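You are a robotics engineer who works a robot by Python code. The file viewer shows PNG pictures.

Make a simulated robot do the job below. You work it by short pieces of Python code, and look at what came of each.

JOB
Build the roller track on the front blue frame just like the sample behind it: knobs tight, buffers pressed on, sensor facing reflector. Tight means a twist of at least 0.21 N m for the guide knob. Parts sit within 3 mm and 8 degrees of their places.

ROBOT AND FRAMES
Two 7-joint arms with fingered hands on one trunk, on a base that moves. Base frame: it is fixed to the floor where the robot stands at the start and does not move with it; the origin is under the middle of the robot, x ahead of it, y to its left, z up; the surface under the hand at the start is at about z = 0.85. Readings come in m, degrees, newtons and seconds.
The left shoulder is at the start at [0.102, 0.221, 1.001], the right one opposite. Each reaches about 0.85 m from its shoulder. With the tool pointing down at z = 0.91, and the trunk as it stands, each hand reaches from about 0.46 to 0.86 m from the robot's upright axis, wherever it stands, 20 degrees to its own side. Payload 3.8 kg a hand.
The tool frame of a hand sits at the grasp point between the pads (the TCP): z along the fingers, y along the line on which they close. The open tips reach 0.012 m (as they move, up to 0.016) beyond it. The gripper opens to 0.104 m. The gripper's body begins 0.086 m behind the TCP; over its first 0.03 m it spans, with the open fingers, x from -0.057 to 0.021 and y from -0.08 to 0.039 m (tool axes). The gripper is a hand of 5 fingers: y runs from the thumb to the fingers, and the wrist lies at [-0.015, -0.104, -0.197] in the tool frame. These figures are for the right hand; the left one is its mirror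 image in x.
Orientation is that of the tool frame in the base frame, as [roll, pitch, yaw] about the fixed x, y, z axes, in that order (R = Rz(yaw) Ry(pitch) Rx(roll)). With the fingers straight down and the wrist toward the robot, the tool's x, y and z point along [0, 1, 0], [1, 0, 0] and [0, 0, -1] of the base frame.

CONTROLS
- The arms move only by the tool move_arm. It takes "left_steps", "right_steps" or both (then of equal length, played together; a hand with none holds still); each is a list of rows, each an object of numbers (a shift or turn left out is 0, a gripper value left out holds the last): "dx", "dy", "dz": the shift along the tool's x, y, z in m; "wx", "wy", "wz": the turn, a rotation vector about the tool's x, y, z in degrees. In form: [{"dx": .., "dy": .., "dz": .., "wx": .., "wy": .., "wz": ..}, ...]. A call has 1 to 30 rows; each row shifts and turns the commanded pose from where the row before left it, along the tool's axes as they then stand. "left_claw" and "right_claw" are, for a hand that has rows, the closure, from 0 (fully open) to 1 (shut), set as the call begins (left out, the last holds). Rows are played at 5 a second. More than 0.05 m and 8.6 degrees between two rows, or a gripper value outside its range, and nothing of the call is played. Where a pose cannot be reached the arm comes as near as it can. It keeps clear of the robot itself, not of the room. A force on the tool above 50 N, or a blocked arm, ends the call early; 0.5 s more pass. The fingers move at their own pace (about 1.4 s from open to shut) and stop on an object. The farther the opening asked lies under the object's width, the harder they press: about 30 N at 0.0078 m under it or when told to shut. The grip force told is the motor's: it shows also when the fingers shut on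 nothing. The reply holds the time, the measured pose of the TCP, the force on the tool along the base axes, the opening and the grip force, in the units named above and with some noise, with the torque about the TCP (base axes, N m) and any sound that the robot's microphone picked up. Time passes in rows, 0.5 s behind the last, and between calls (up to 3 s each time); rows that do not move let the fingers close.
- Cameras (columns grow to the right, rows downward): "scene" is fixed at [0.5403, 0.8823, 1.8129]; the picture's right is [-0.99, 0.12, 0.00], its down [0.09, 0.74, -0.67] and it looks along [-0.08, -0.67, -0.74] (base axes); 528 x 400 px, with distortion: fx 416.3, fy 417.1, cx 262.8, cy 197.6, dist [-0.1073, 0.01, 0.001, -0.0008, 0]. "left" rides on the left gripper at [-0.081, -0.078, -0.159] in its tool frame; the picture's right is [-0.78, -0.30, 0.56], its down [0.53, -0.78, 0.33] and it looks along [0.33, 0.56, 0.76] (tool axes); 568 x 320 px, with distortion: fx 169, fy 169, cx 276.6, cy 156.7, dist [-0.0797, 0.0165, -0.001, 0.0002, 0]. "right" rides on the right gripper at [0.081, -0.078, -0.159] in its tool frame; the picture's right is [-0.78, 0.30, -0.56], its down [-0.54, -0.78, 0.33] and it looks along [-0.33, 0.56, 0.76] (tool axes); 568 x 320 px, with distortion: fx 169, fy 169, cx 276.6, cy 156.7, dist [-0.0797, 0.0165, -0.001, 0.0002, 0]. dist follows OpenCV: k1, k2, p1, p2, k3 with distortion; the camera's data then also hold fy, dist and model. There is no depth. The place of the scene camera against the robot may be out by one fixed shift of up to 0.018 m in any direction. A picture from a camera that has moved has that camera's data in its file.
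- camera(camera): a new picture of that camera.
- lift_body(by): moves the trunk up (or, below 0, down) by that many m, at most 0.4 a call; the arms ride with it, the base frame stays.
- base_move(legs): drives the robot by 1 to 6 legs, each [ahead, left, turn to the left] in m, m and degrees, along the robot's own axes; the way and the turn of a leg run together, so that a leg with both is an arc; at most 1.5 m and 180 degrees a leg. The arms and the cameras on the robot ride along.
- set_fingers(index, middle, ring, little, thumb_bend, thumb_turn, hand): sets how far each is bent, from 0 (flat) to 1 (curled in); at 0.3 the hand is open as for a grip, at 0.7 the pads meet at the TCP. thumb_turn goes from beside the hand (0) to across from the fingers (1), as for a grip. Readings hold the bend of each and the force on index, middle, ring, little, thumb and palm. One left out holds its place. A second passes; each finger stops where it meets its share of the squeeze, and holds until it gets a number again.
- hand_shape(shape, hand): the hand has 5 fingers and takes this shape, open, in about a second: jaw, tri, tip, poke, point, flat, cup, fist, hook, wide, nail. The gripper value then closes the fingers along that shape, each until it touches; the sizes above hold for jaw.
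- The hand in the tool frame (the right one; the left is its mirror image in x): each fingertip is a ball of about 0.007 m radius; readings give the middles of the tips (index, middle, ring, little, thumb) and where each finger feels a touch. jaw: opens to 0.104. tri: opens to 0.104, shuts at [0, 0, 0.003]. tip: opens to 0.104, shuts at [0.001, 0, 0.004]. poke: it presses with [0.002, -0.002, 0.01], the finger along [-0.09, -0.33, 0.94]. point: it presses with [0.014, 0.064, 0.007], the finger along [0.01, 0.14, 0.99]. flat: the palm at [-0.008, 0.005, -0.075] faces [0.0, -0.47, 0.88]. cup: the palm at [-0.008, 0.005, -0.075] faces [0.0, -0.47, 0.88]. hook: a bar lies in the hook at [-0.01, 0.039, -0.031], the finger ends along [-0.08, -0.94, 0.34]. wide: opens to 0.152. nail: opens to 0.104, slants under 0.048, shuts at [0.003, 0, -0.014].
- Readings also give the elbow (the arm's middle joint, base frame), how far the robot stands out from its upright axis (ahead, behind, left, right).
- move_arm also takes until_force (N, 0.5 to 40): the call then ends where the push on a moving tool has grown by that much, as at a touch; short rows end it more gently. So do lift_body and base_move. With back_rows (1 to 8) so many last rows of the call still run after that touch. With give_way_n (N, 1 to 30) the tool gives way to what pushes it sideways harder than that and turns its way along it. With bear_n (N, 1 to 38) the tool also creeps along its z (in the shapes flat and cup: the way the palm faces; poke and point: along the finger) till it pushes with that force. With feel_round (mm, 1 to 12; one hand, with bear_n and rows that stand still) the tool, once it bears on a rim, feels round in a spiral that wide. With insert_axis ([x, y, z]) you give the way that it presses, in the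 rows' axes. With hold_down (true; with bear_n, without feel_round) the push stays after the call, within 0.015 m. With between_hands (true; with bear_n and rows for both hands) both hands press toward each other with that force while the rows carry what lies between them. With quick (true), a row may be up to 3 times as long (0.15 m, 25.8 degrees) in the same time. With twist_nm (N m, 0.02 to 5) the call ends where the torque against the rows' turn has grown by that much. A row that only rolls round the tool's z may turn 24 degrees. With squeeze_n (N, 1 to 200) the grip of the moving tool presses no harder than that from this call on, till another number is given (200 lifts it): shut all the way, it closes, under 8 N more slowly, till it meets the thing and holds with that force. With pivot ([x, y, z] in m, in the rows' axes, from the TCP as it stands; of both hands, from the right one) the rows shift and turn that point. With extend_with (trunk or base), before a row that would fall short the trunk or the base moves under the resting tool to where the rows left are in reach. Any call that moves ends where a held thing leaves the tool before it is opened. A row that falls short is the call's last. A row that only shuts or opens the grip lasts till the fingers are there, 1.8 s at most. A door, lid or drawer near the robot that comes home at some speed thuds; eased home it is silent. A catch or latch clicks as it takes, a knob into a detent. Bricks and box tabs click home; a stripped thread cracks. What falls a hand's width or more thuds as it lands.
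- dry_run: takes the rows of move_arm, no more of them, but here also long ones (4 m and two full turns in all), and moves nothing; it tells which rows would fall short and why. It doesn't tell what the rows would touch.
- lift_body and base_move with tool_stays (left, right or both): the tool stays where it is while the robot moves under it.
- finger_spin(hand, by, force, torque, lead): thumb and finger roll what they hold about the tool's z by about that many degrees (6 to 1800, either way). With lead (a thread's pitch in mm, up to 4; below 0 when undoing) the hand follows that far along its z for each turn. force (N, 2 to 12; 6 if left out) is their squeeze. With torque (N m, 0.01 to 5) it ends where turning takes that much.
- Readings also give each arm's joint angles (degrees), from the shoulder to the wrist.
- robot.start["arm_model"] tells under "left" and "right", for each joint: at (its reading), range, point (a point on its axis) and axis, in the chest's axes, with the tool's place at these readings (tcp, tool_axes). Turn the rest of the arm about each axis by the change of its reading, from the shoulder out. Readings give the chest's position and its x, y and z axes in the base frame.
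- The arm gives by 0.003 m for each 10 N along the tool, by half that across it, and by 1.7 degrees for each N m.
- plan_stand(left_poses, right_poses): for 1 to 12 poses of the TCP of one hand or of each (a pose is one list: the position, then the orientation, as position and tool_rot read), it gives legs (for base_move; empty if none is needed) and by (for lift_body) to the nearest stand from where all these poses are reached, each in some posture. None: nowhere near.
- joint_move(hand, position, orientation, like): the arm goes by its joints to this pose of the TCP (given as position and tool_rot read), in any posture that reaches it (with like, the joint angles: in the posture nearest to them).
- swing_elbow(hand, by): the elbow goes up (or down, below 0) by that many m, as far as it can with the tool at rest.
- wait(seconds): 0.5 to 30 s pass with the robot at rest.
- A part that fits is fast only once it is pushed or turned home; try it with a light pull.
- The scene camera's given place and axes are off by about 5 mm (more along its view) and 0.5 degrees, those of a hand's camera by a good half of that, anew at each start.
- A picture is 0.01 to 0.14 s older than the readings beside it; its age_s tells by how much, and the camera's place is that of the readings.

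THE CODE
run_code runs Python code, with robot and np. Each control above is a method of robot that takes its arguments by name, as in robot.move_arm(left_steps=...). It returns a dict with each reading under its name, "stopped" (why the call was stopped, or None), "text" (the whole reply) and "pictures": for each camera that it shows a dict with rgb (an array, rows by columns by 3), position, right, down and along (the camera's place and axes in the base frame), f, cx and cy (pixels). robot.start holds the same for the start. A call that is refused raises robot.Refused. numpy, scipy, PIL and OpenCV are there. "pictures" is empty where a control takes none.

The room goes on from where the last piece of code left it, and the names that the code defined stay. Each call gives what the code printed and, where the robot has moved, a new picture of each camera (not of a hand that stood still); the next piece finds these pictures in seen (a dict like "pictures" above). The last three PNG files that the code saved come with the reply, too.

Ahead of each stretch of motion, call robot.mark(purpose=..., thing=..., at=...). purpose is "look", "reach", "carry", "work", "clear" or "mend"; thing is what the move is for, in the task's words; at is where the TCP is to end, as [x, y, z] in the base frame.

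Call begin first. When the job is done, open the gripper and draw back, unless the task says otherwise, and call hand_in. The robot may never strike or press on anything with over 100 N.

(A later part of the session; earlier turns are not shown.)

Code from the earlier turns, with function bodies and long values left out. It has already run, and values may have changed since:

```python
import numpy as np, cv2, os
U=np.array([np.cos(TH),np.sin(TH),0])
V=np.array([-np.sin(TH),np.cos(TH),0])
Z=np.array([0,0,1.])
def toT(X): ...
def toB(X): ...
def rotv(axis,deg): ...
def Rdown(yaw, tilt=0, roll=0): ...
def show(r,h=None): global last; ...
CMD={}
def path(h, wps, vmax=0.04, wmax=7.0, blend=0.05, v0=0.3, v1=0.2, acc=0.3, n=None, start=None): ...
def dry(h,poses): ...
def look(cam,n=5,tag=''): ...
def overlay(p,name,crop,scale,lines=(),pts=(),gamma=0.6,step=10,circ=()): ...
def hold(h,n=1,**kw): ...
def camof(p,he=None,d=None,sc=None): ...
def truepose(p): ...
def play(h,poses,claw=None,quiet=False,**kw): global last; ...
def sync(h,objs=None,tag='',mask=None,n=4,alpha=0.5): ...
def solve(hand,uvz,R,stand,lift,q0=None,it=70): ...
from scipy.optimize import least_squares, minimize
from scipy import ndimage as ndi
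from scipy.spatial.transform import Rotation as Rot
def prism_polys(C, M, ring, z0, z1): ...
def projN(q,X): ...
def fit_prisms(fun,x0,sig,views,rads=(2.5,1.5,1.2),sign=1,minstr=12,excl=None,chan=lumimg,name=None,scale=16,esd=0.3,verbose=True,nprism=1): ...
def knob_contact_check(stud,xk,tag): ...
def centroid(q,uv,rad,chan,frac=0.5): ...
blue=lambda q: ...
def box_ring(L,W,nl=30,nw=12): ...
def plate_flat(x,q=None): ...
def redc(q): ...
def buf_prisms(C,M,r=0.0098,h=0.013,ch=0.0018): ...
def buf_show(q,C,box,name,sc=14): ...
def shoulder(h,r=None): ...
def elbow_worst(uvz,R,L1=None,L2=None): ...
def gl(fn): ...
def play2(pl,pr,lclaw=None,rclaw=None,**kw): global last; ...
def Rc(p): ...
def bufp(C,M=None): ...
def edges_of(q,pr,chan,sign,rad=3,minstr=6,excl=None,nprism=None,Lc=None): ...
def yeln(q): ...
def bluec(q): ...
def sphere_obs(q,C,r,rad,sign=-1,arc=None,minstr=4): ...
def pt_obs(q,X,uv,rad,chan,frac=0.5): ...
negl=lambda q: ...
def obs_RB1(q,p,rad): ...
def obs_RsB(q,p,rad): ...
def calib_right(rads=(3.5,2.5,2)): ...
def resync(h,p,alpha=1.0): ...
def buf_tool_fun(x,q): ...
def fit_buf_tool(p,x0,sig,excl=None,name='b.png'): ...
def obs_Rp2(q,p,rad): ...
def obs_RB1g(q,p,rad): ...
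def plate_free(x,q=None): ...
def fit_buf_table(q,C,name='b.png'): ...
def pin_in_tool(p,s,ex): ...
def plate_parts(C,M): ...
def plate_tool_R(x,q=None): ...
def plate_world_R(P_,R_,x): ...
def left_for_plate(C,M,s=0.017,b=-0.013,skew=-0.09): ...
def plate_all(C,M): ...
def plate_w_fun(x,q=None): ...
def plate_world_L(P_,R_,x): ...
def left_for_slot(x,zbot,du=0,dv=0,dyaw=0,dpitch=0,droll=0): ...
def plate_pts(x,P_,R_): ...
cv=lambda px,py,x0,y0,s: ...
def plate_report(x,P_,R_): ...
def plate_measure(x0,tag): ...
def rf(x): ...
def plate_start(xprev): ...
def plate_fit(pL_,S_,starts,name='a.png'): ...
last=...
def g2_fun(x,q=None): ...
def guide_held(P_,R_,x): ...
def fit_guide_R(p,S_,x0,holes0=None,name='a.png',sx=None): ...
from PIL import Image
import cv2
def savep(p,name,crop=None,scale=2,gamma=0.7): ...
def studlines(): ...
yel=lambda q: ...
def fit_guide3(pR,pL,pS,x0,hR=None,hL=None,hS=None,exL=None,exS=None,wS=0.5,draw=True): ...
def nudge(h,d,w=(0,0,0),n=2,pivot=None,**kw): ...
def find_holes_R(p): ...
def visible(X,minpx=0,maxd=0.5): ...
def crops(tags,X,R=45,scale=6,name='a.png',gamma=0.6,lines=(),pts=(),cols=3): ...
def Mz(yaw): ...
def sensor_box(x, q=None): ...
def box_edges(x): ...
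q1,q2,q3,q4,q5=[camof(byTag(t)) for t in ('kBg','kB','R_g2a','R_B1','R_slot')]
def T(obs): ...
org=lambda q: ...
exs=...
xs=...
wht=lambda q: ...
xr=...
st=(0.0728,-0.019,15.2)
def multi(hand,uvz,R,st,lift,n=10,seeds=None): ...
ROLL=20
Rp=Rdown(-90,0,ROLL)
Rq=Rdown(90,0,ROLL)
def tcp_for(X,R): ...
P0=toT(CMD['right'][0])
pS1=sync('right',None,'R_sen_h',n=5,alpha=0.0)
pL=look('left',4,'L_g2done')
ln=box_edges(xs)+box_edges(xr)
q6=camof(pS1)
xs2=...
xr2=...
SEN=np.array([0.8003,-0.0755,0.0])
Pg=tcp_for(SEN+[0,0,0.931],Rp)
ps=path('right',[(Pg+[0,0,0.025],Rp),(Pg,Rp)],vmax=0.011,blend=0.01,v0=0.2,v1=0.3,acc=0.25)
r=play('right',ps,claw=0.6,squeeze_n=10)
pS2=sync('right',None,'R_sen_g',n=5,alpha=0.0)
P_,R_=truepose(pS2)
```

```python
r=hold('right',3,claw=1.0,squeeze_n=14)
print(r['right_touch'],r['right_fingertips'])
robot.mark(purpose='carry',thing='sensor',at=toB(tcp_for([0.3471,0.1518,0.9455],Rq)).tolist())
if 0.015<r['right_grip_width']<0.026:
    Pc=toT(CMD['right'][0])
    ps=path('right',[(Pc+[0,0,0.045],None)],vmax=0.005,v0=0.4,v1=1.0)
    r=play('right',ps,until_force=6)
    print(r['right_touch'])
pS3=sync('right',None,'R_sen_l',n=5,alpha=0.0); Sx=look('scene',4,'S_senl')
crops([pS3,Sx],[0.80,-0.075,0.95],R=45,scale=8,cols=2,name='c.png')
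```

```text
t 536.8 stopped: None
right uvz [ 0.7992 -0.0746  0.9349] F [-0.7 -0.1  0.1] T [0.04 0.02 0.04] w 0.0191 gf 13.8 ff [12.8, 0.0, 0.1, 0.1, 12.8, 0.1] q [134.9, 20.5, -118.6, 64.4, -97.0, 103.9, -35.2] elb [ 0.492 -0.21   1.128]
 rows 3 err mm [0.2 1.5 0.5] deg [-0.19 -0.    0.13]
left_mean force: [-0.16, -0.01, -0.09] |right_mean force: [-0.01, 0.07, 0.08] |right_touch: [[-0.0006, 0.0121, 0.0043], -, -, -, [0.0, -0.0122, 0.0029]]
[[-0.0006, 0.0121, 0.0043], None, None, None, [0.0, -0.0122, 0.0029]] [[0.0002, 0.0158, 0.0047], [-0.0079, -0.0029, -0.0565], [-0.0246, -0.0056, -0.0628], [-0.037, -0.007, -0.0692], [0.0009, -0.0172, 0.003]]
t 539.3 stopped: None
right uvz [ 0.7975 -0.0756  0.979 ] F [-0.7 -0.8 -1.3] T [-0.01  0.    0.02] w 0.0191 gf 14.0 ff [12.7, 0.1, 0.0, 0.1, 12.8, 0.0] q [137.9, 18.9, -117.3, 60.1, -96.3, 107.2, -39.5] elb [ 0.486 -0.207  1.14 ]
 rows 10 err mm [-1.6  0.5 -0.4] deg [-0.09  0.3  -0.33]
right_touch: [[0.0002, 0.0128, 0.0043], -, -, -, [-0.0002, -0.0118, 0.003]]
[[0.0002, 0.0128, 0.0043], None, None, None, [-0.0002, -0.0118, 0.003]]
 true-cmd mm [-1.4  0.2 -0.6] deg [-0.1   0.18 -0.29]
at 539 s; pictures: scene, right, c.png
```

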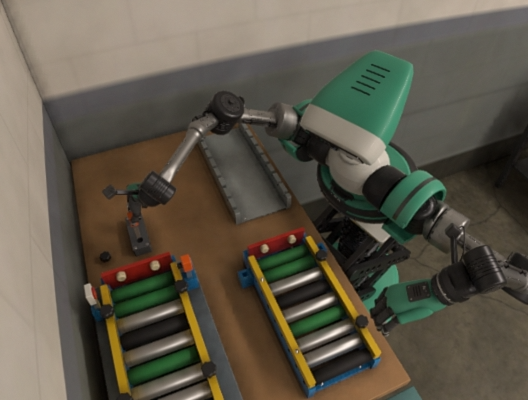

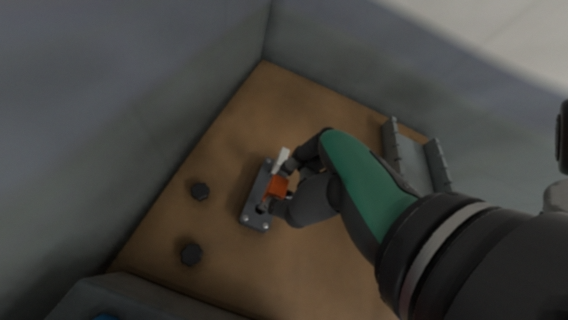

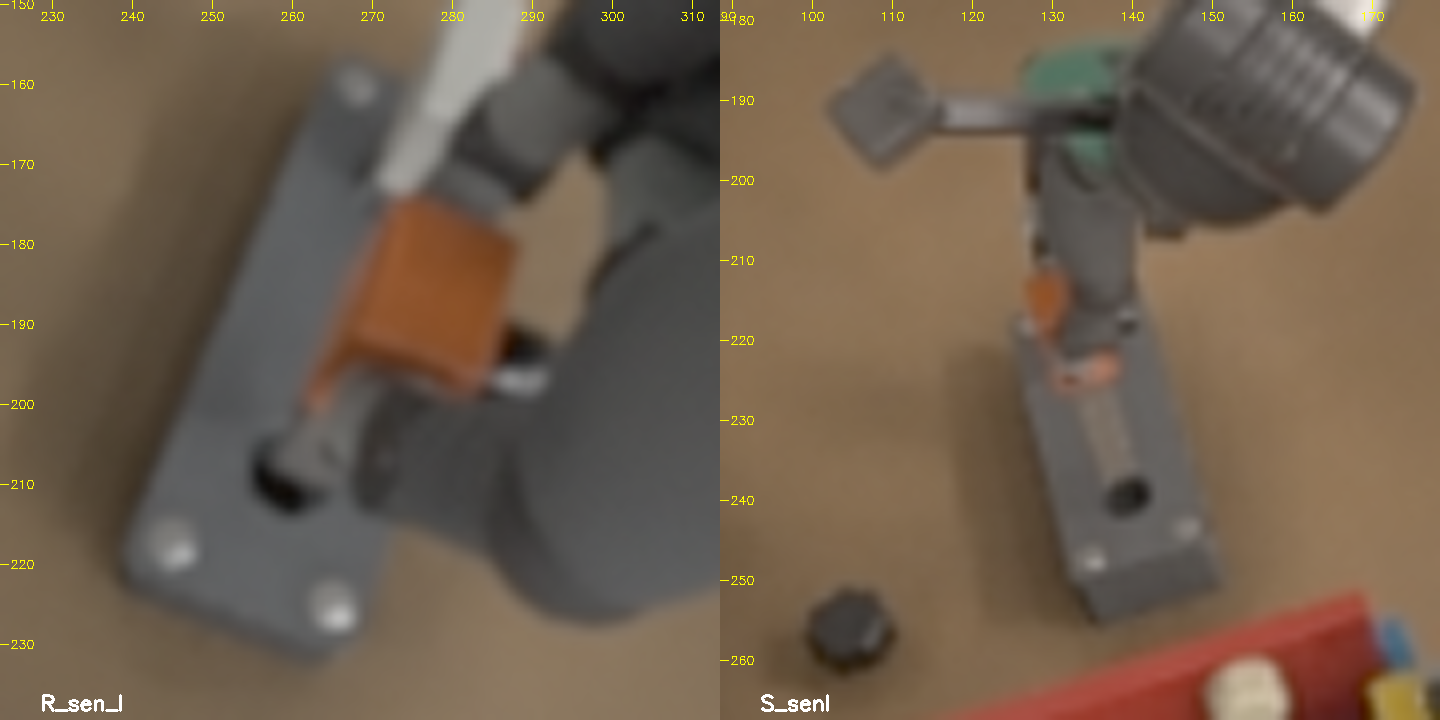

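```python
NS=np.array([0.3471,0.1518,0.0]); FS=np.array([0.5673,0.1518,0.0])
Pc=toT(CMD['right'][0])
hq=tcp_for(NS+[0,0,0.988],Rq)
wps=[(Pc+[-0.015,0,0.035],Rdown(-85,0,ROLL)),([0.62,-0.06,1.035],Rdown(-20,0,ROLL)),([0.45,0.03,1.04],Rdown(50,0,ROLL)),(hq+[0,0,0.048],Rdown(88,0,ROLL)),(hq,Rq)]
ps=path('right',wps,vmax=0.035,wmax=8.2,blend=[0.02,0.08,0.08,0.025],v0=0.4,v1=0.25)
print(len(ps)); 
q=np.array(last['right_joint angles'])
for P,R in ps[1::2]:
    q,m,e=solve('right',toT(P),R,st,0.008,q,it=30); print(toT(P).round(3),q,m,e)
if len(ps)<=30: print(dry('right',ps))
```

```text
26
[ 0.78  -0.076  1.011] [ 142.   23. -113.   68.  -98.  109.  -42.] 5.7 [ 0.48 -0.23  1.15]
[ 0.743 -0.072  1.02 ] [ 145.   35. -108.   88. -101.  107.  -48.] 8.3 [ 0.47 -0.29  1.15]
[ 0.702 -0.068  1.025] [ 144.   45. -100.  103. -104.  104.  -56.] 10.6 [ 0.46 -0.34  1.14]
[ 0.661 -0.062  1.029] [ 141.   53.  -92.  114. -104.  101.  -67.] 13.8 [ 0.45 -0.37  1.12]
[ 0.622 -0.053  1.033] [ 137.   59.  -83.  121. -100.   97.  -79.] 18.5 [ 0.43 -0.39  1.1 ]
[ 0.581 -0.038  1.036] [133.  63. -75. 126. -94.  91. -91.] 17.6 [ 0.43 -0.41  1.08]
[ 0.542 -0.019  1.037] [ 129.   65.  -69.  129.  -87.   86. -102.] 15.0 [ 0.43 -0.41  1.07]
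[0.503 0.003 1.038] [ 125.   64.  -64.  130.  -80.   81. -114.] 14.1 [ 0.43 -0.41  1.07]
[0.467 0.027 1.039] [ 120.   59.  -59.  129.  -74.   78. -125.] 15.1 [ 0.45 -0.39  1.06]
[0.422 0.066 1.04 ] [ 116.   49.  -56.  127.  -71.   78. -133.] 17.3 [ 0.48 -0.35  1.05]
[0.378 0.116 1.04 ] [ 113.   33.  -55.  121.  -71.   79. -140.] 22.9 [ 0.51 -0.27  1.05]
[0.348 0.152 1.019] [ 108.   22.  -55.  117.  -74.   79. -147.] 24.7 [ 0.52 -0.22  1.03]
[0.348 0.152 0.991] [ 104.   23.  -56.  120.  -77.   78. -149.] 23.2 [ 0.52 -0.22  1.  ]
every row is in reach
right fingertips at the last pose, as now bent (base frame): [[0.29, 0.256, 0.988], [0.323, 0.245, 1.044], [0.342, 0.248, 1.044], [0.354, 0.251, 1.046], [0.299, 0.224, 0.989]]
at 539 s; pictures: scene
```

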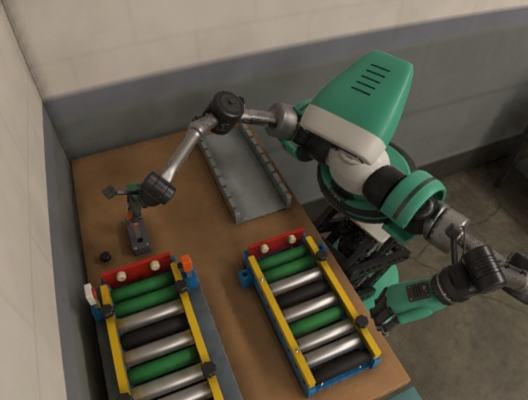

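```python
wps=[(Pc+[-0.015,0,0.04],Rdown(-87,0,ROLL)),([0.62,0.01,1.04],Rdown(-30,0,ROLL)),([0.47,0.11,1.045],Rdown(40,0,ROLL)),(hq+[0,0,0.055],Rdown(88,0,ROLL)),(hq,Rq)]
ps=path('right',wps,vmax=0.035,wmax=8.2,blend=[0.02,0.08,0.08,0.025],v0=0.4,v1=0.25)
print(len(ps)); 
q=np.array(last['right_joint angles'])
for P,R in ps[1::2]:
    q,m,e=solve('right',toT(P),R,st,0.008,q,it=30); print(toT(P).round(3),q,m,e)
if len(ps)<=30: print(dry('right',ps))
```

```text
27
[ 0.784 -0.075  1.013] [ 141.   21. -114.   65.  -97.  110.  -41.] 4.7 [ 0.48 -0.22  1.15]
[ 0.741 -0.053  1.025] [ 146.   29. -109.   83.  -98.  108.  -45.] 6.9 [ 0.47 -0.26  1.16]
[ 0.695 -0.029  1.031] [ 146.   36. -103.   98. -100.  106.  -50.] 9.3 [ 0.46 -0.3   1.16]
[ 0.65  -0.005  1.036] [ 145.   41.  -96.  108. -100.  103.  -57.] 12.2 [ 0.46 -0.32  1.15]
[0.609 0.019 1.039] [143.  44. -89. 116. -98.  99. -66.] 16.3 [ 0.46 -0.33  1.14]
[0.574 0.041 1.041] [139.  46. -82. 120. -96.  93. -76.] 21.8 [ 0.46 -0.34  1.13]
[0.54  0.063 1.043] [135.  47. -76. 122. -93.  87. -87.] 21.9 [ 0.47 -0.34  1.11]
[0.506 0.085 1.044] [131.  46. -72. 123. -89.  82. -99.] 21.4 [ 0.47 -0.34  1.1 ]
[0.473 0.103 1.045] [ 127.   44.  -68.  122.  -83.   78. -112.] 22.3 [ 0.48 -0.33  1.09]
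[0.432 0.122 1.045] [ 123.   39.  -64.  120.  -78.   76. -124.] 23.7 [ 0.49 -0.3   1.08]
[0.392 0.137 1.046] [ 118.   32.  -59.  118.  -74.   76. -135.] 25.9 [ 0.51 -0.27  1.07]
[0.356 0.15  1.042] [ 112.   23.  -55.  115.  -71.   80. -146.] 25.7 [ 0.52 -0.22  1.04]
[0.348 0.152 1.   ] [ 105.   23.  -56.  119.  -76.   78. -148.] 23.6 [ 0.52 -0.22  1.01]
every row is in reach
right fingertips at the last pose, as now bent (base frame): [[0.29, 0.256, 0.988], [0.323, 0.245, 1.044], [0.342, 0.248, 1.044], [0.354, 0.251, 1.045], [0.299, 0.224, 0.989]]
at 539 s; pictures: scene
```

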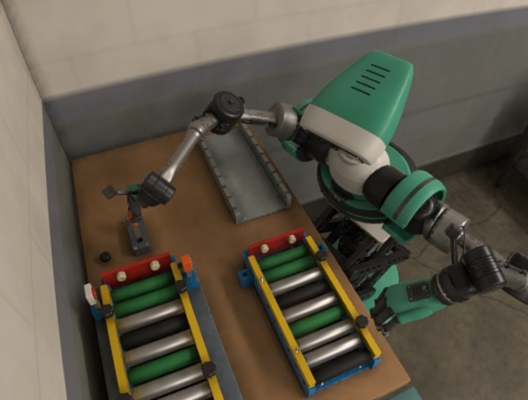

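```python
r=play('right',ps+[ps[-1]]); print(r['right_touch'])
pS4=sync('right',None,'R_sen_s',n=5,alpha=0.0); Sx=look('scene',5,'S_sens'); pL=look('left',5,'L_sens')
sock=lambda S_,w=0.0125,z=0.89:[[S_+[a*w/2,b*w/2,z] for a,b in ((-1,-1),(1,-1),(1,1),(-1,1),(-1,-1))]]
crops([pS4,pL,Sx],[0.3471,0.1518,0.93],R=45,scale=7,cols=3,name='c.png',lines=sock(NS))
```

```text
t 545.1 stopped: None
right uvz [0.3482 0.1543 0.9919] F [-0.2  0.1 -0.4] T [ 0.04 -0.02  0.02] w 0.0191 gf 14.2 ff [12.8, 0.0, 0.1, 0.0, 12.8, 0.0] q [124.6, 31.6, -75.9, 119.5, -61.1, 61.0, -156.4] elb [ 0.5   -0.26   1.093]
 rows 28 err mm [-0.2  1.9  0.5] deg [-0.09 -0.1  -0.27]
right_touch: [[0.0002, 0.0122, 0.004], -, -, -, [0.0001, -0.0124, 0.0027]]
[[0.0002, 0.0122, 0.004], None, None, None, [0.0001, -0.0124, 0.0027]]
 true-cmd mm [0.3 2.1 0.5] deg [-0.02 -0.05 -0.31]
at 545 s; pictures: scene, right, c.png
```

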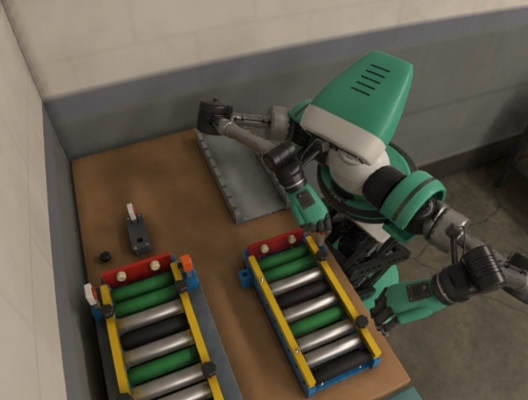

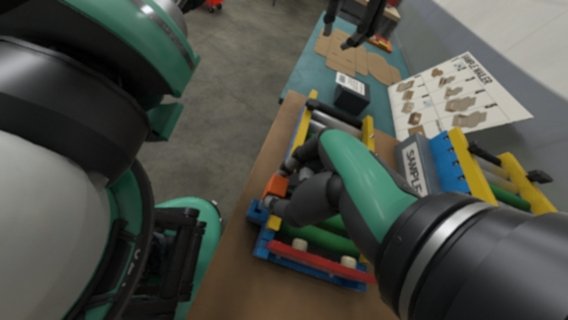

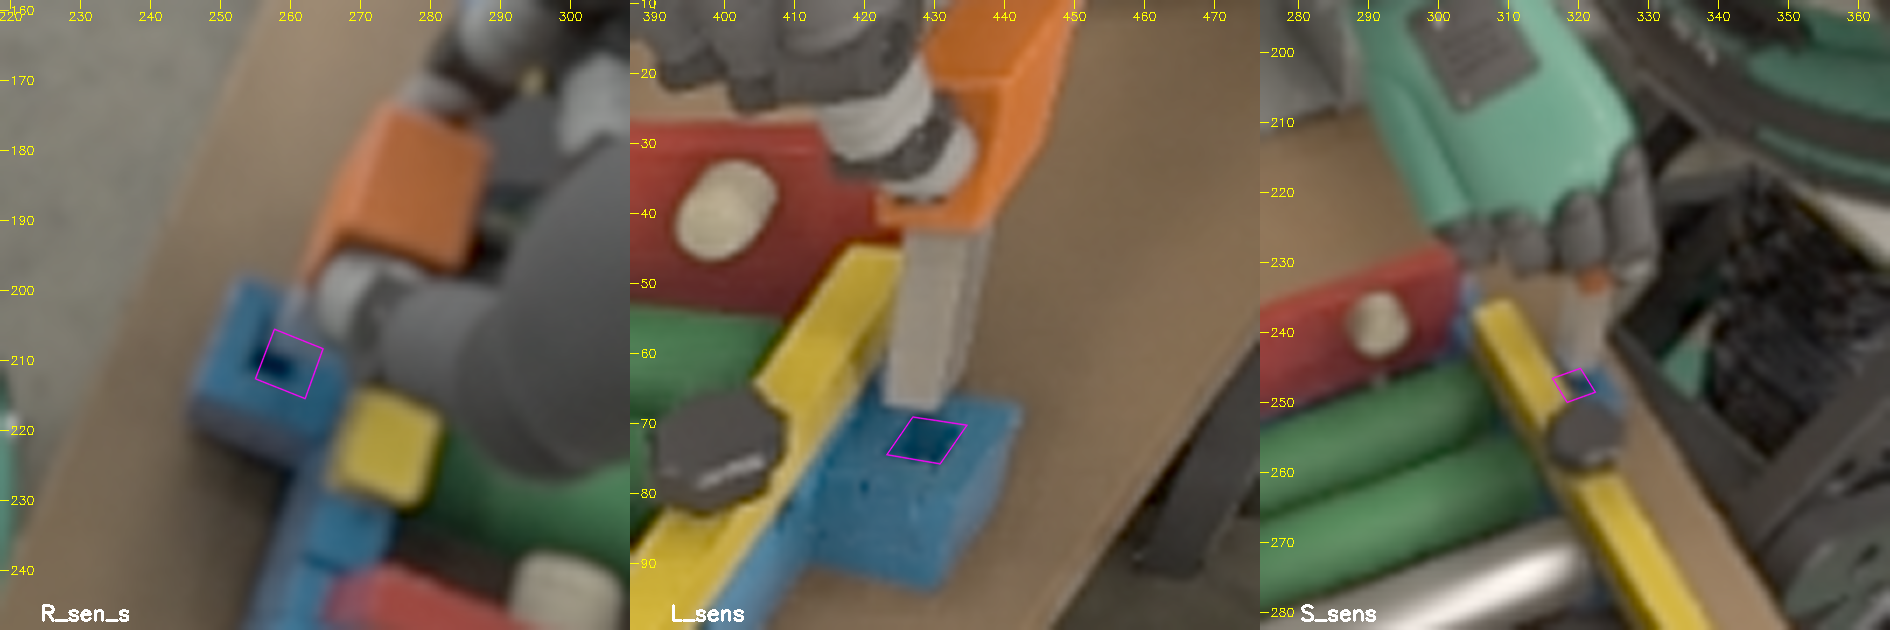

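```python
def held_parts(C,M,head=(0.0182,0.0224,0.0325),L=0.06,w=0.0115):
    # C: centre of head (base frame); M axes (a along u, b along v, n up)
    return [prism_polys(C,M,box_ring(head[0],head[1],10,10),-head[2]/2,head[2]/2),prism_polys(C,M,box_ring(w,w,6,6),-head[2]/2-L,-head[2]/2)]
def wire(C,M,a,b,z0,z1):
    A,B=prism_polys(C,M,np.array([[-1,-1],[1,-1],[1,1],[-1,1],[-1,-1]])*np.array([a,b])/2,z0,z1)
    A=np.array([toT(p) for p in A]); B=np.array([toT(p) for p in B]); return [A,B]+[[A[i],B[i]] for i in range(4)]
P_,R_=truepose(pS4); Pg_,Rg_=truepose(pS2)
Cg=Rg_.T@(toB([0.8003,-0.0746,0.9272])-Pg_); Mg=Rg_.T@np.array([U,V,Z]).T
C=P_+R_@Cg; M=R_@Mg@rotv([0,0,1],180); print(toT(C))
ln=wire(C,M,0.0182,0.0224,-0.01625,0.01625)+wire(C,M,0.0115,0.0115,-0.01625-0.058,-0.01625)+sock(NS)
overlay(camof(pL),'a.png',(405,5,460,100),11,lines=ln)
overlay(camof(pS4),'b.png',(238,168,298,232),15,lines=ln)
overlay(camof(pS4),'c.png',(238,168,298,232),15,gamma=0.8);
```

```text
[0.3472 0.1543 0.9845]
at 545 s; pictures: a.png, b.png, c.png
```

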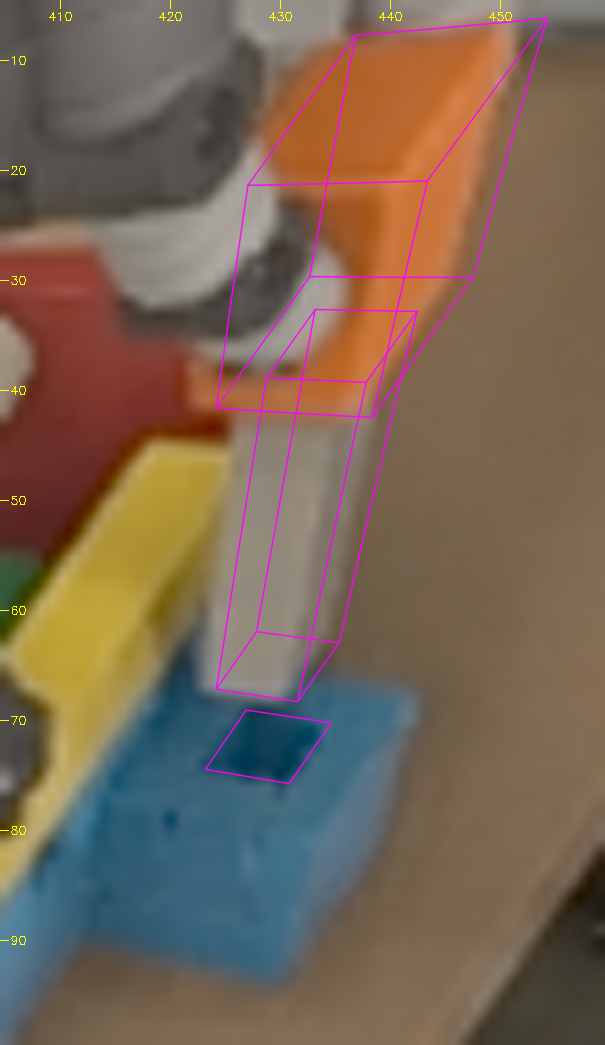

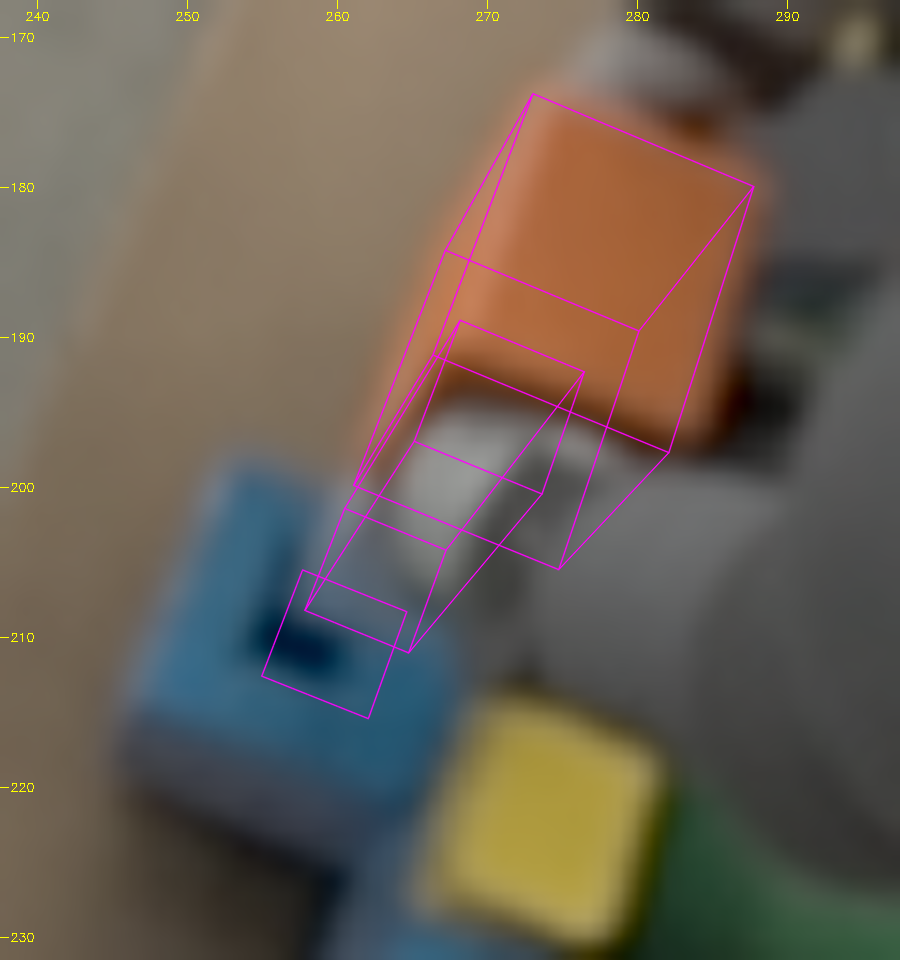

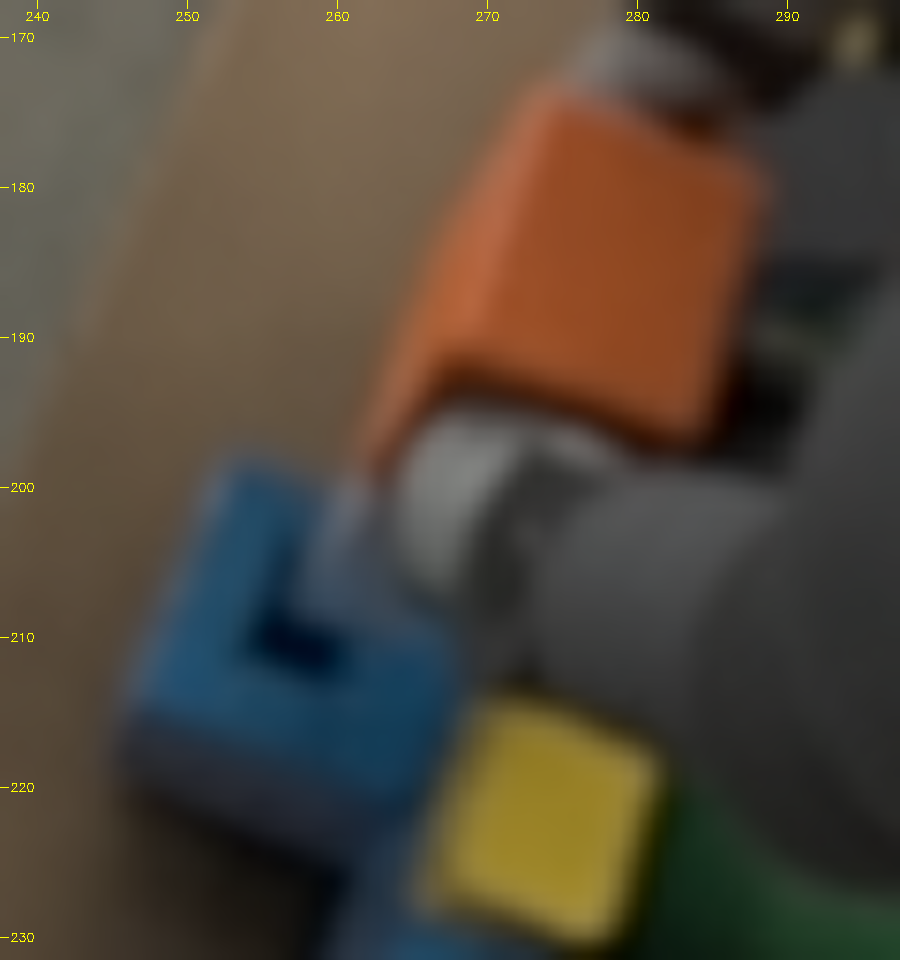

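```python
def cedge(q,A,B,n,rad,minstr=6,w=(1,1,1)):
    # colour-gradient edge points along the projected segment A-B (base frame); returns t, pixel, normal
    ts=np.linspace(0,1,n); X=A+(B-A)*ts[:,None]; P=projN(q,X); d=P[-1]-P[0]; d/=np.linalg.norm(d); N=np.array([d[1],-d[0]]); out=[]
    s=np.arange(-rad-0.5,rad+0.51,0.1); im=np.sqrt(np.clip(q['f32'],0,None))*16
    for t,p in zip(ts,P):
        Pp=p+s[:,None]*N
        v=np.array([np.mean([ndi.map_coordinates(im[...,c],[Pp[:,1]+k*d[1],Pp[:,0]+k*d[0]],order=3,mode='nearest',prefilter=False) for k in (-0.5,0,0.5)],0) for c in range(3)])
        g=np.linalg.norm((v[:,10:]-v[:,:-10])*np.array(w)[:,None],axis=0); k=int(np.argmax(g))
        if g[k]<minstr or k==0 or k==len(g)-1: continue
        out.append((t,p+s[5+k]*N,N))
    return out
def fit_segs(fun,x0,sig,rads=(2.5,1.5,1.0),minstr=5,verbose=True):
    # fun(x)-> list of (camera, A, B, n)
    x0=np.array(x0,float); x=x0.copy(); sig=np.array(sig,float)
    for rad in rads:
        segs=fun(x); obs=[cedge(q,A,B,n,rad,minstr) for q,A,B,n in segs]
        def res(z):
            out=[z]
            for (q,A,B,n),o in zip(fun(x0+z*sig),obs):
                if not o: continue
                t=np.array([a[0] for a in o]); P=projN(q,A+(B-A)*t[:,None])
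                out.append(np.sum((P-np.array([a[1] for a in o]))*np.array([a[2] for a in o]),1)/0.35)
            return np.concatenate(out)
        s=least_squares(res,(x-x0)/sig,loss='soft_l1'); x=x0+s.x*sig
    sd=np.sqrt(np.diag(np.linalg.inv(s.jac.T@s.jac)))*sig
    if verbose: print('n',[len(o) for o in obs],'rms',round(float(np.sqrt(np.mean(s.fun[len(x):]**2))*0.35),2),'\n x',x.round(4),'\n sd',sd.round(4))
    return x,obs
def draw_segs(segs,obs,q0,crop,scale,name,gamma=0.7):
    sel=[i for i,s_ in enumerate(segs) if s_[0]['cam']==q0['cam']]; q=segs[sel[0]][0]
    im=overlay(q,None,crop,scale,lines=[[toT(segs[i][1]),toT(segs[i][2])] for i in sel],gamma=gamma)
    for i in sel:
        for t,p,N in obs[i]: cv2.circle(im,tuple(np.round((p-crop[:2]+0.5)*scale).astype(int).tolist()),2,(0,255,0),-1)
    Image.fromarray(im).save(name)
qL=camof(pL)
def sen_fun(pR,qL,Cg_,Mg_,low=False):
    P_,R_=truepose(pR)
    def fun(x):
        d=toB(x[0:3]); qR=dict(camof(pR)); qR['position']=qR['position']+d
        C=P_+d+R_@Cg_+toB(x[3:6]); M=Rot.from_rotvec(toB(x[6:9])).as_matrix()@R_@Mg_
        a,b,h=x[9]/2,x[10]/2,x[11]/2; L=x[12]; w=x[13]/2; su,sv,sw,sz=x[14],x[15],x[16]/2,x[17]
        H=lambda i,j,k:C+M@np.array([i*a,j*b,k*h]); S=lambda i,j,z:C+M@np.array([i*w,j*w,-h-z]); K_=lambda i,j:toB([su+i*sw,sv+j*sw,sz])
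        sub=lambda A,B,t0=0.15,t1=0.85:(A+(B-A)*t0,A+(B-A)*t1)
        sg=[(qL,*sub(H(-1,-1,1),H(-1,-1,-1)),8),(qL,*sub(H(-1,-1,-1),H(-1,1,-1),0.1,0.6),4),(qL,*sub(H(-1,1,-1),H(1,1,-1),0.2,0.7),5),(qL,*sub(H(-1,-1,1),H(1,-1,1),0.2,0.8),5),
            (qL,*sub(S(1,1,0.01),S(1,1,L),0.1,0.92),10),(qL,*sub(S(1,1,L),S(-1,1,L),0.2,0.8),5),(qL,*sub(S(-1,-1,0.018),S(-1,-1,L),0.1,0.8),8),
            (qR,*sub(H(-1,1,1),H(1,1,1),0.15,0.5),4),(qR,*sub(H(1,1,1),H(1,-1,1),0.15,0.9),8),(qR,*sub(H(-1,-1,1),H(1,-1,1),0.2,0.85),7),(qR,*sub(H(-1,1,1),H(-1,1,-1)),5),(qR,*sub(H(-1,1,-1),H(-1,-1,-1)),7),
            (qR,*sub(S(-1,-1,L),S(1,-1,L),0.1,0.6),4),(qR,*sub(S(-1,-1,L),S(-1,1,L),0.15,0.6),4),
            (qR,*sub(K_(-1,-1),K_(1,-1),0.2,0.8),5),(qR,*sub(K_(-1,-1),K_(-1,1),0.15,0.6),4),
            (qL,*sub(K_(-1,1),K_(1,1),0.2,0.8),5),(qL,*sub(K_(-1,1),K_(-1,-1),0.2,0.8),5),(qL,*sub(K_(1,1),K_(1,-1),0.2,0.8),5),(qL,*sub(K_(-1,-1),K_(1,-1),0.2,0.8),5)]
        return sg
    return fun
Mg2=Mg@rotv([0,0,1],180)
x0=[0.002,-0.002,0, 0,0,0, 0,0,0, 0.0182,0.0224,0.0325,0.058,0.0115, 0.3471,0.1518,0.0125,0.89]
sg=[.003,.003,.0015, .001,.001,.001, .02,.02,.04, .0004,.0004,.0006,.003,.0006, .001,.001,.0008,.0007]
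f=sen_fun(pS4,qL,Cg,Mg2); xf,obs=fit_segs(f,x0,sg,rads=(2.0,1.5,1.0))
def sen_report(pR,x,Cg_,Mg_):
    P_,R_=truepose(pR); C=P_+toB(x[:3])+R_@Cg_+toB(x[3:6]); M=Rot.from_rotvec(toB(x[6:9])).as_matrix()@R_@Mg_
    bot=toT(C+M@[0,0,-x[11]/2-x[12]]); w=np.degrees(toT(Rot.from_matrix(M@np.array([U,V,Z])).as_rotvec()))
    print('head',toT(C),'stem bottom - socket mm',((bot-[x[14],x[15],x[17]])*1000).round(2),'tilt deg (u,v,z)',w.round(2)); return bot,w
bot,wv=sen_report(pS4,xf,Cg,Mg2)
draw_segs(f(xf),obs,qL,(405,2,460,92),11,'a.png'); draw_segs(f(xf),obs,pS4,(238,168,298,232),15,'b.png')
```

```text
n [8, 4, 5, 5, 10, 5, 8, 2, 8, 6, 5, 5, 4, 4, 5, 4, 5, 5, 4, 3] rms 0.26 
 x [ 0.0033 -0.0009 -0.0018  0.0004 -0.0005  0.      0.0022  0.0184  0.0224  0.02    0.0234  0.0323  0.0585  0.0125  0.3472  0.1521  0.0123  0.89  ] 
 sd [0.0003 0.0007 0.0011 0.0002 0.0004 0.0009 0.0043 0.0033 0.0142 0.0002 0.0004 0.0004 0.0006 0.0002 0.0003 0.0005 0.0003 0.0006]
head [0.3509 0.1528 0.9828] stem bottom - socket mm [ 2.34  0.55 18.14] tilt deg (u,v,z) [-0.08  1.    0.81]
at 545 s; pictures: a.png, b.png
```

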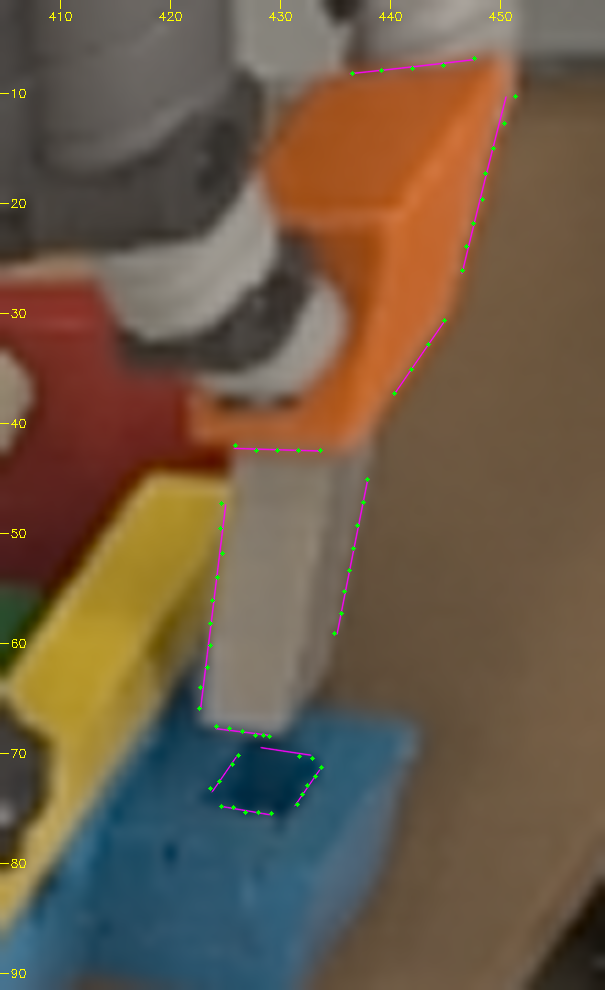

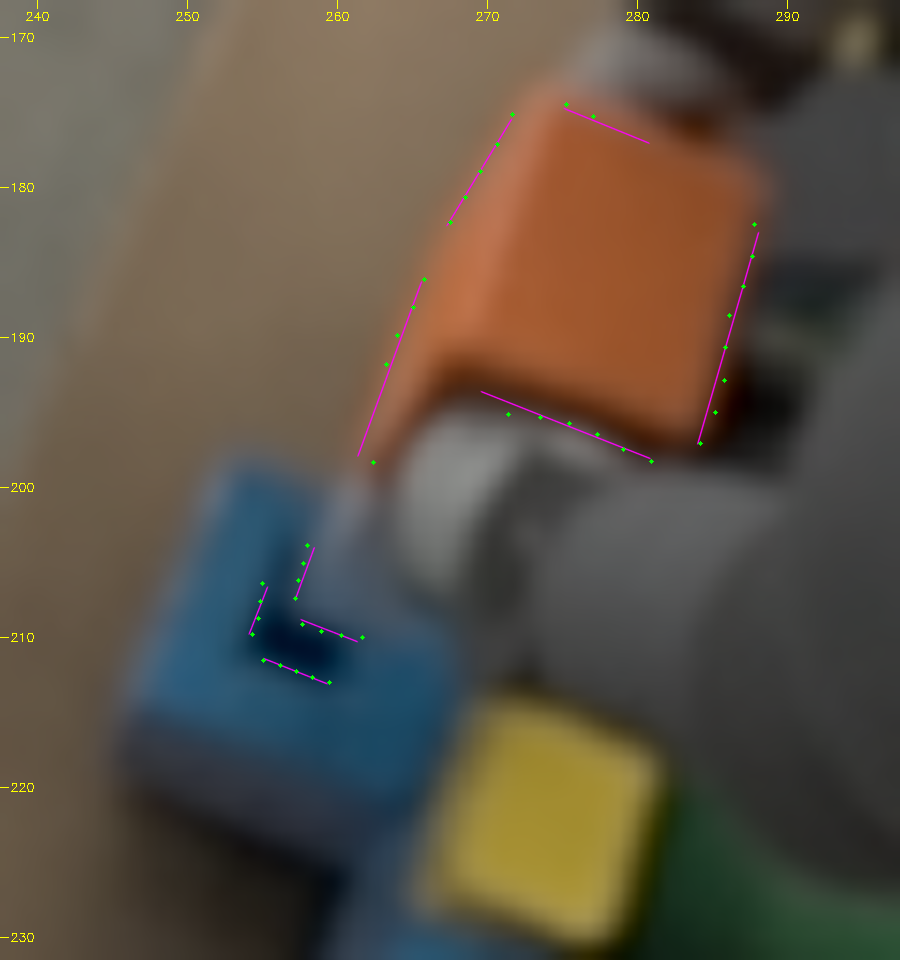

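```python
r=nudge('right',(-2.3,-0.6,-14.0),(0.0,-1.0,-0.5),n=4,pivot=bot)
pS5=sync('right',None,'R_sen_s2',n=5,alpha=0.0); pL=look('left',5,'L_sens2'); qL=camof(pL)
x1=xf.copy(); sg1=[.0012,.0012,.001, .0003,.0003,.0005, .005,.005,.015, .0002,.0002,.0003,.0004,.0002, .0003,.0004,.0002,.0004]
f=sen_fun(pS5,qL,Cg,Mg2); xf2,obs=fit_segs(f,x1,sg1,rads=(1.5,1.0,0.8))
bot,wv=sen_report(pS5,xf2,Cg,Mg2)
draw_segs(f(xf2),obs,qL,(405,10,460,92),12,'a.png'); draw_segs(f(xf2),obs,pS5,(238,168,298,232),15,'b.png')
```

```text
t 546.3 stopped: None
right uvz [0.3465 0.1534 0.9774] F [-0.9 -1.1 -0.3] T [-0.01  0.    0.02] w 0.0191 gf 14.0 ff [12.8, 0.1, 0.0, 0.0, 12.8, 0.0] q [126.1, 32.3, -78.5, 121.8, -62.6, 58.4, -155.1] elb [ 0.496 -0.266  1.094]
 rows 5 err mm [1.9 1.6 0.1] deg [-0.   0.1 -0.3]
right_touch: [[0.0004, 0.0118, 0.0043], -, -, -, [0.0003, -0.0112, 0.0029]]
 true-cmd mm [ 1.9  1.7 -0.9] deg [-0.02  0.06 -0.32]
n [8, 4, 5, 5, 10, 5, 8, 2, 7, 5, 5, 5, 4, 4, 5, 4, 5, 2, 1, 3] rms 0.24 
 x [ 0.0023 -0.0013 -0.0019  0.0005 -0.0004  0.0003  0.0067  0.0174  0.0194  0.0201  0.0235  0.0323  0.0579  0.0124  0.3479  0.1529  0.0121  0.8898] 
 sd [0.0002 0.0005 0.0006 0.0001 0.0002 0.0004 0.0032 0.0026 0.0101 0.0002 0.0002 0.0002 0.0005 0.0002 0.0003 0.0004 0.0003 0.0004]
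head [0.3478 0.1516 0.9675] stem bottom - socket mm [-0.18 -0.98  3.7 ] tilt deg (u,v,z) [0.18 0.06 0.14]
at 546 s; pictures: scene, right, a.png, b.png
```

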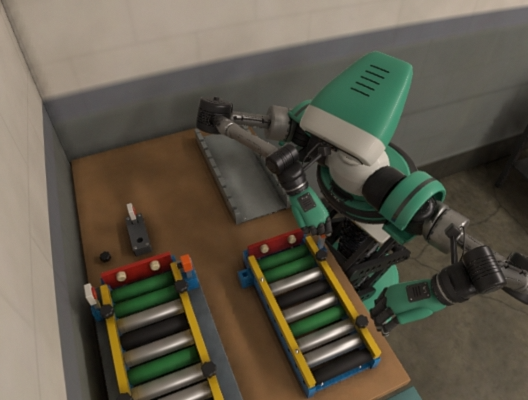

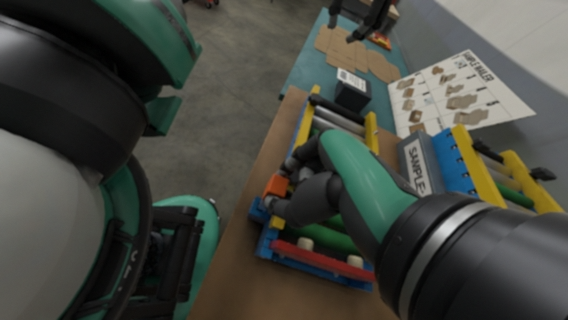

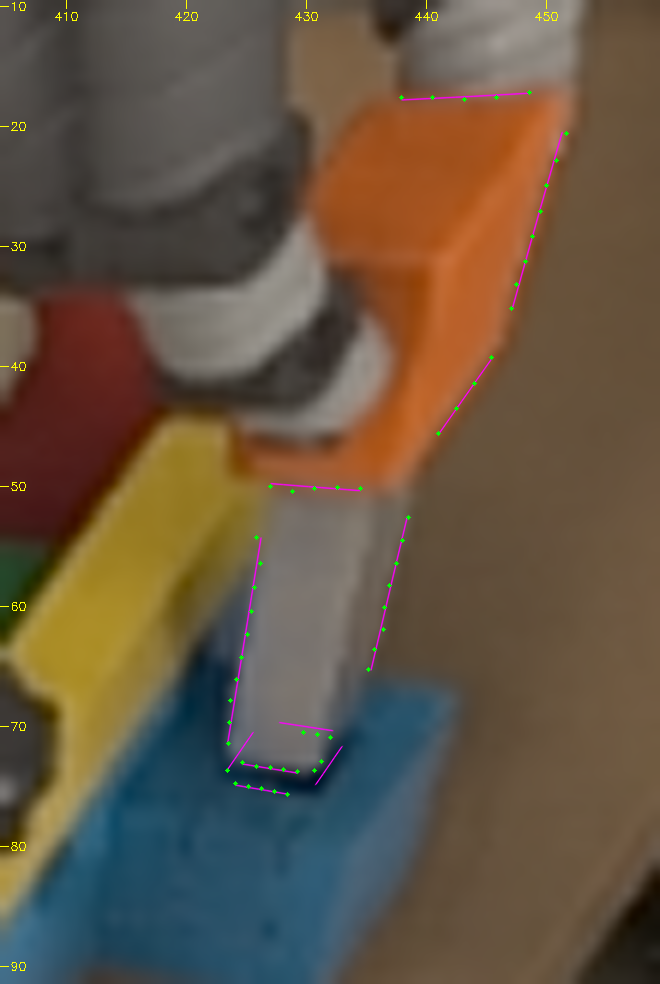

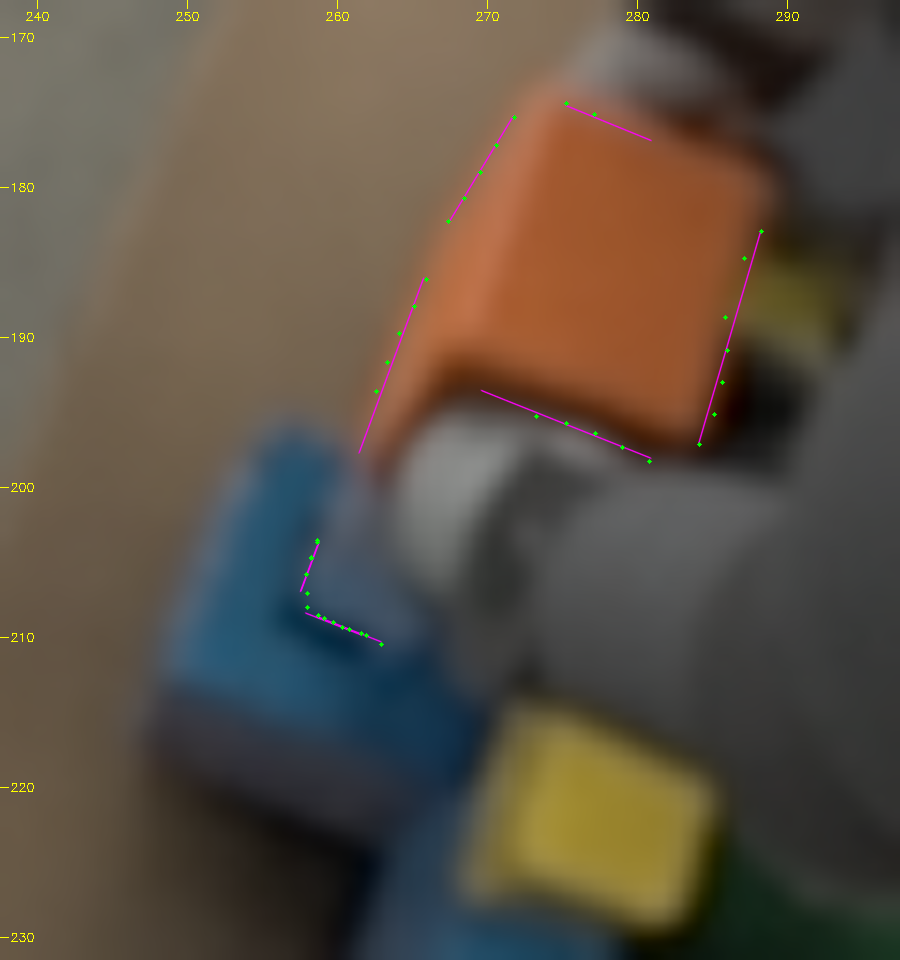

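```python
P0,R0=CMD['right']; P1=P0+toB([-0.0005,-0.0002,0])
ps=[(P1-[0,0,dz],R0) for dz in np.cumsum([0.001,0.0015,0.0015,0.002,0.003]+[0.004]*4+[0.002,0.002,0.0015,0.0015])]
r=play('right',ps,until_force=3); print(r['right_touch'])
pS6=sync('right',None,'R_sen_s3',n=4,alpha=0.0); pL=look('left',4,'L_sens3'); qL=camof(pL)
Mi=np.array([U,V,Z]).T
ln=wire(toB([0.3472,0.152,0.941]),Mi,0.02,0.0235,-0.0162,0.0162)
overlay(qL,'a.png',(405,15,460,97),12,lines=ln);
```

```text
t 549.4 stopped: stopped in row 13 (right hand): the force on the tool changed by as much as was asked; the commanded pose now lies on the row's line, as far along as the tool got
right uvz [0.3441 0.1533 0.9489] F [-0.2 -0.7  1.8] T [-0.08 -0.01  0.  ] w 0.0197 gf 14.4 ff [13.0, 0.0, 0.0, 0.0, 13.5, 0.0] q [123.7, 32.8, -81.0, 124.4, -66.6, 55.8, -154.4] elb [ 0.5   -0.268  1.082]
 rows 13 err mm [-0.   1.7  0. ] deg [-0.   0.1 -0.4]
right_touch: [[0.0002, 0.0116, 0.0039], -, -, -, [0.0003, -0.0119, 0.0025]]
[[0.0002, 0.0116, 0.0039], None, None, None, [0.0003, -0.0119, 0.0025]]
 true-cmd mm [ 0.6  1.9 -0. ] deg [-0.04  0.03 -0.38]
at 549 s; pictures: scene, right, a.png
```

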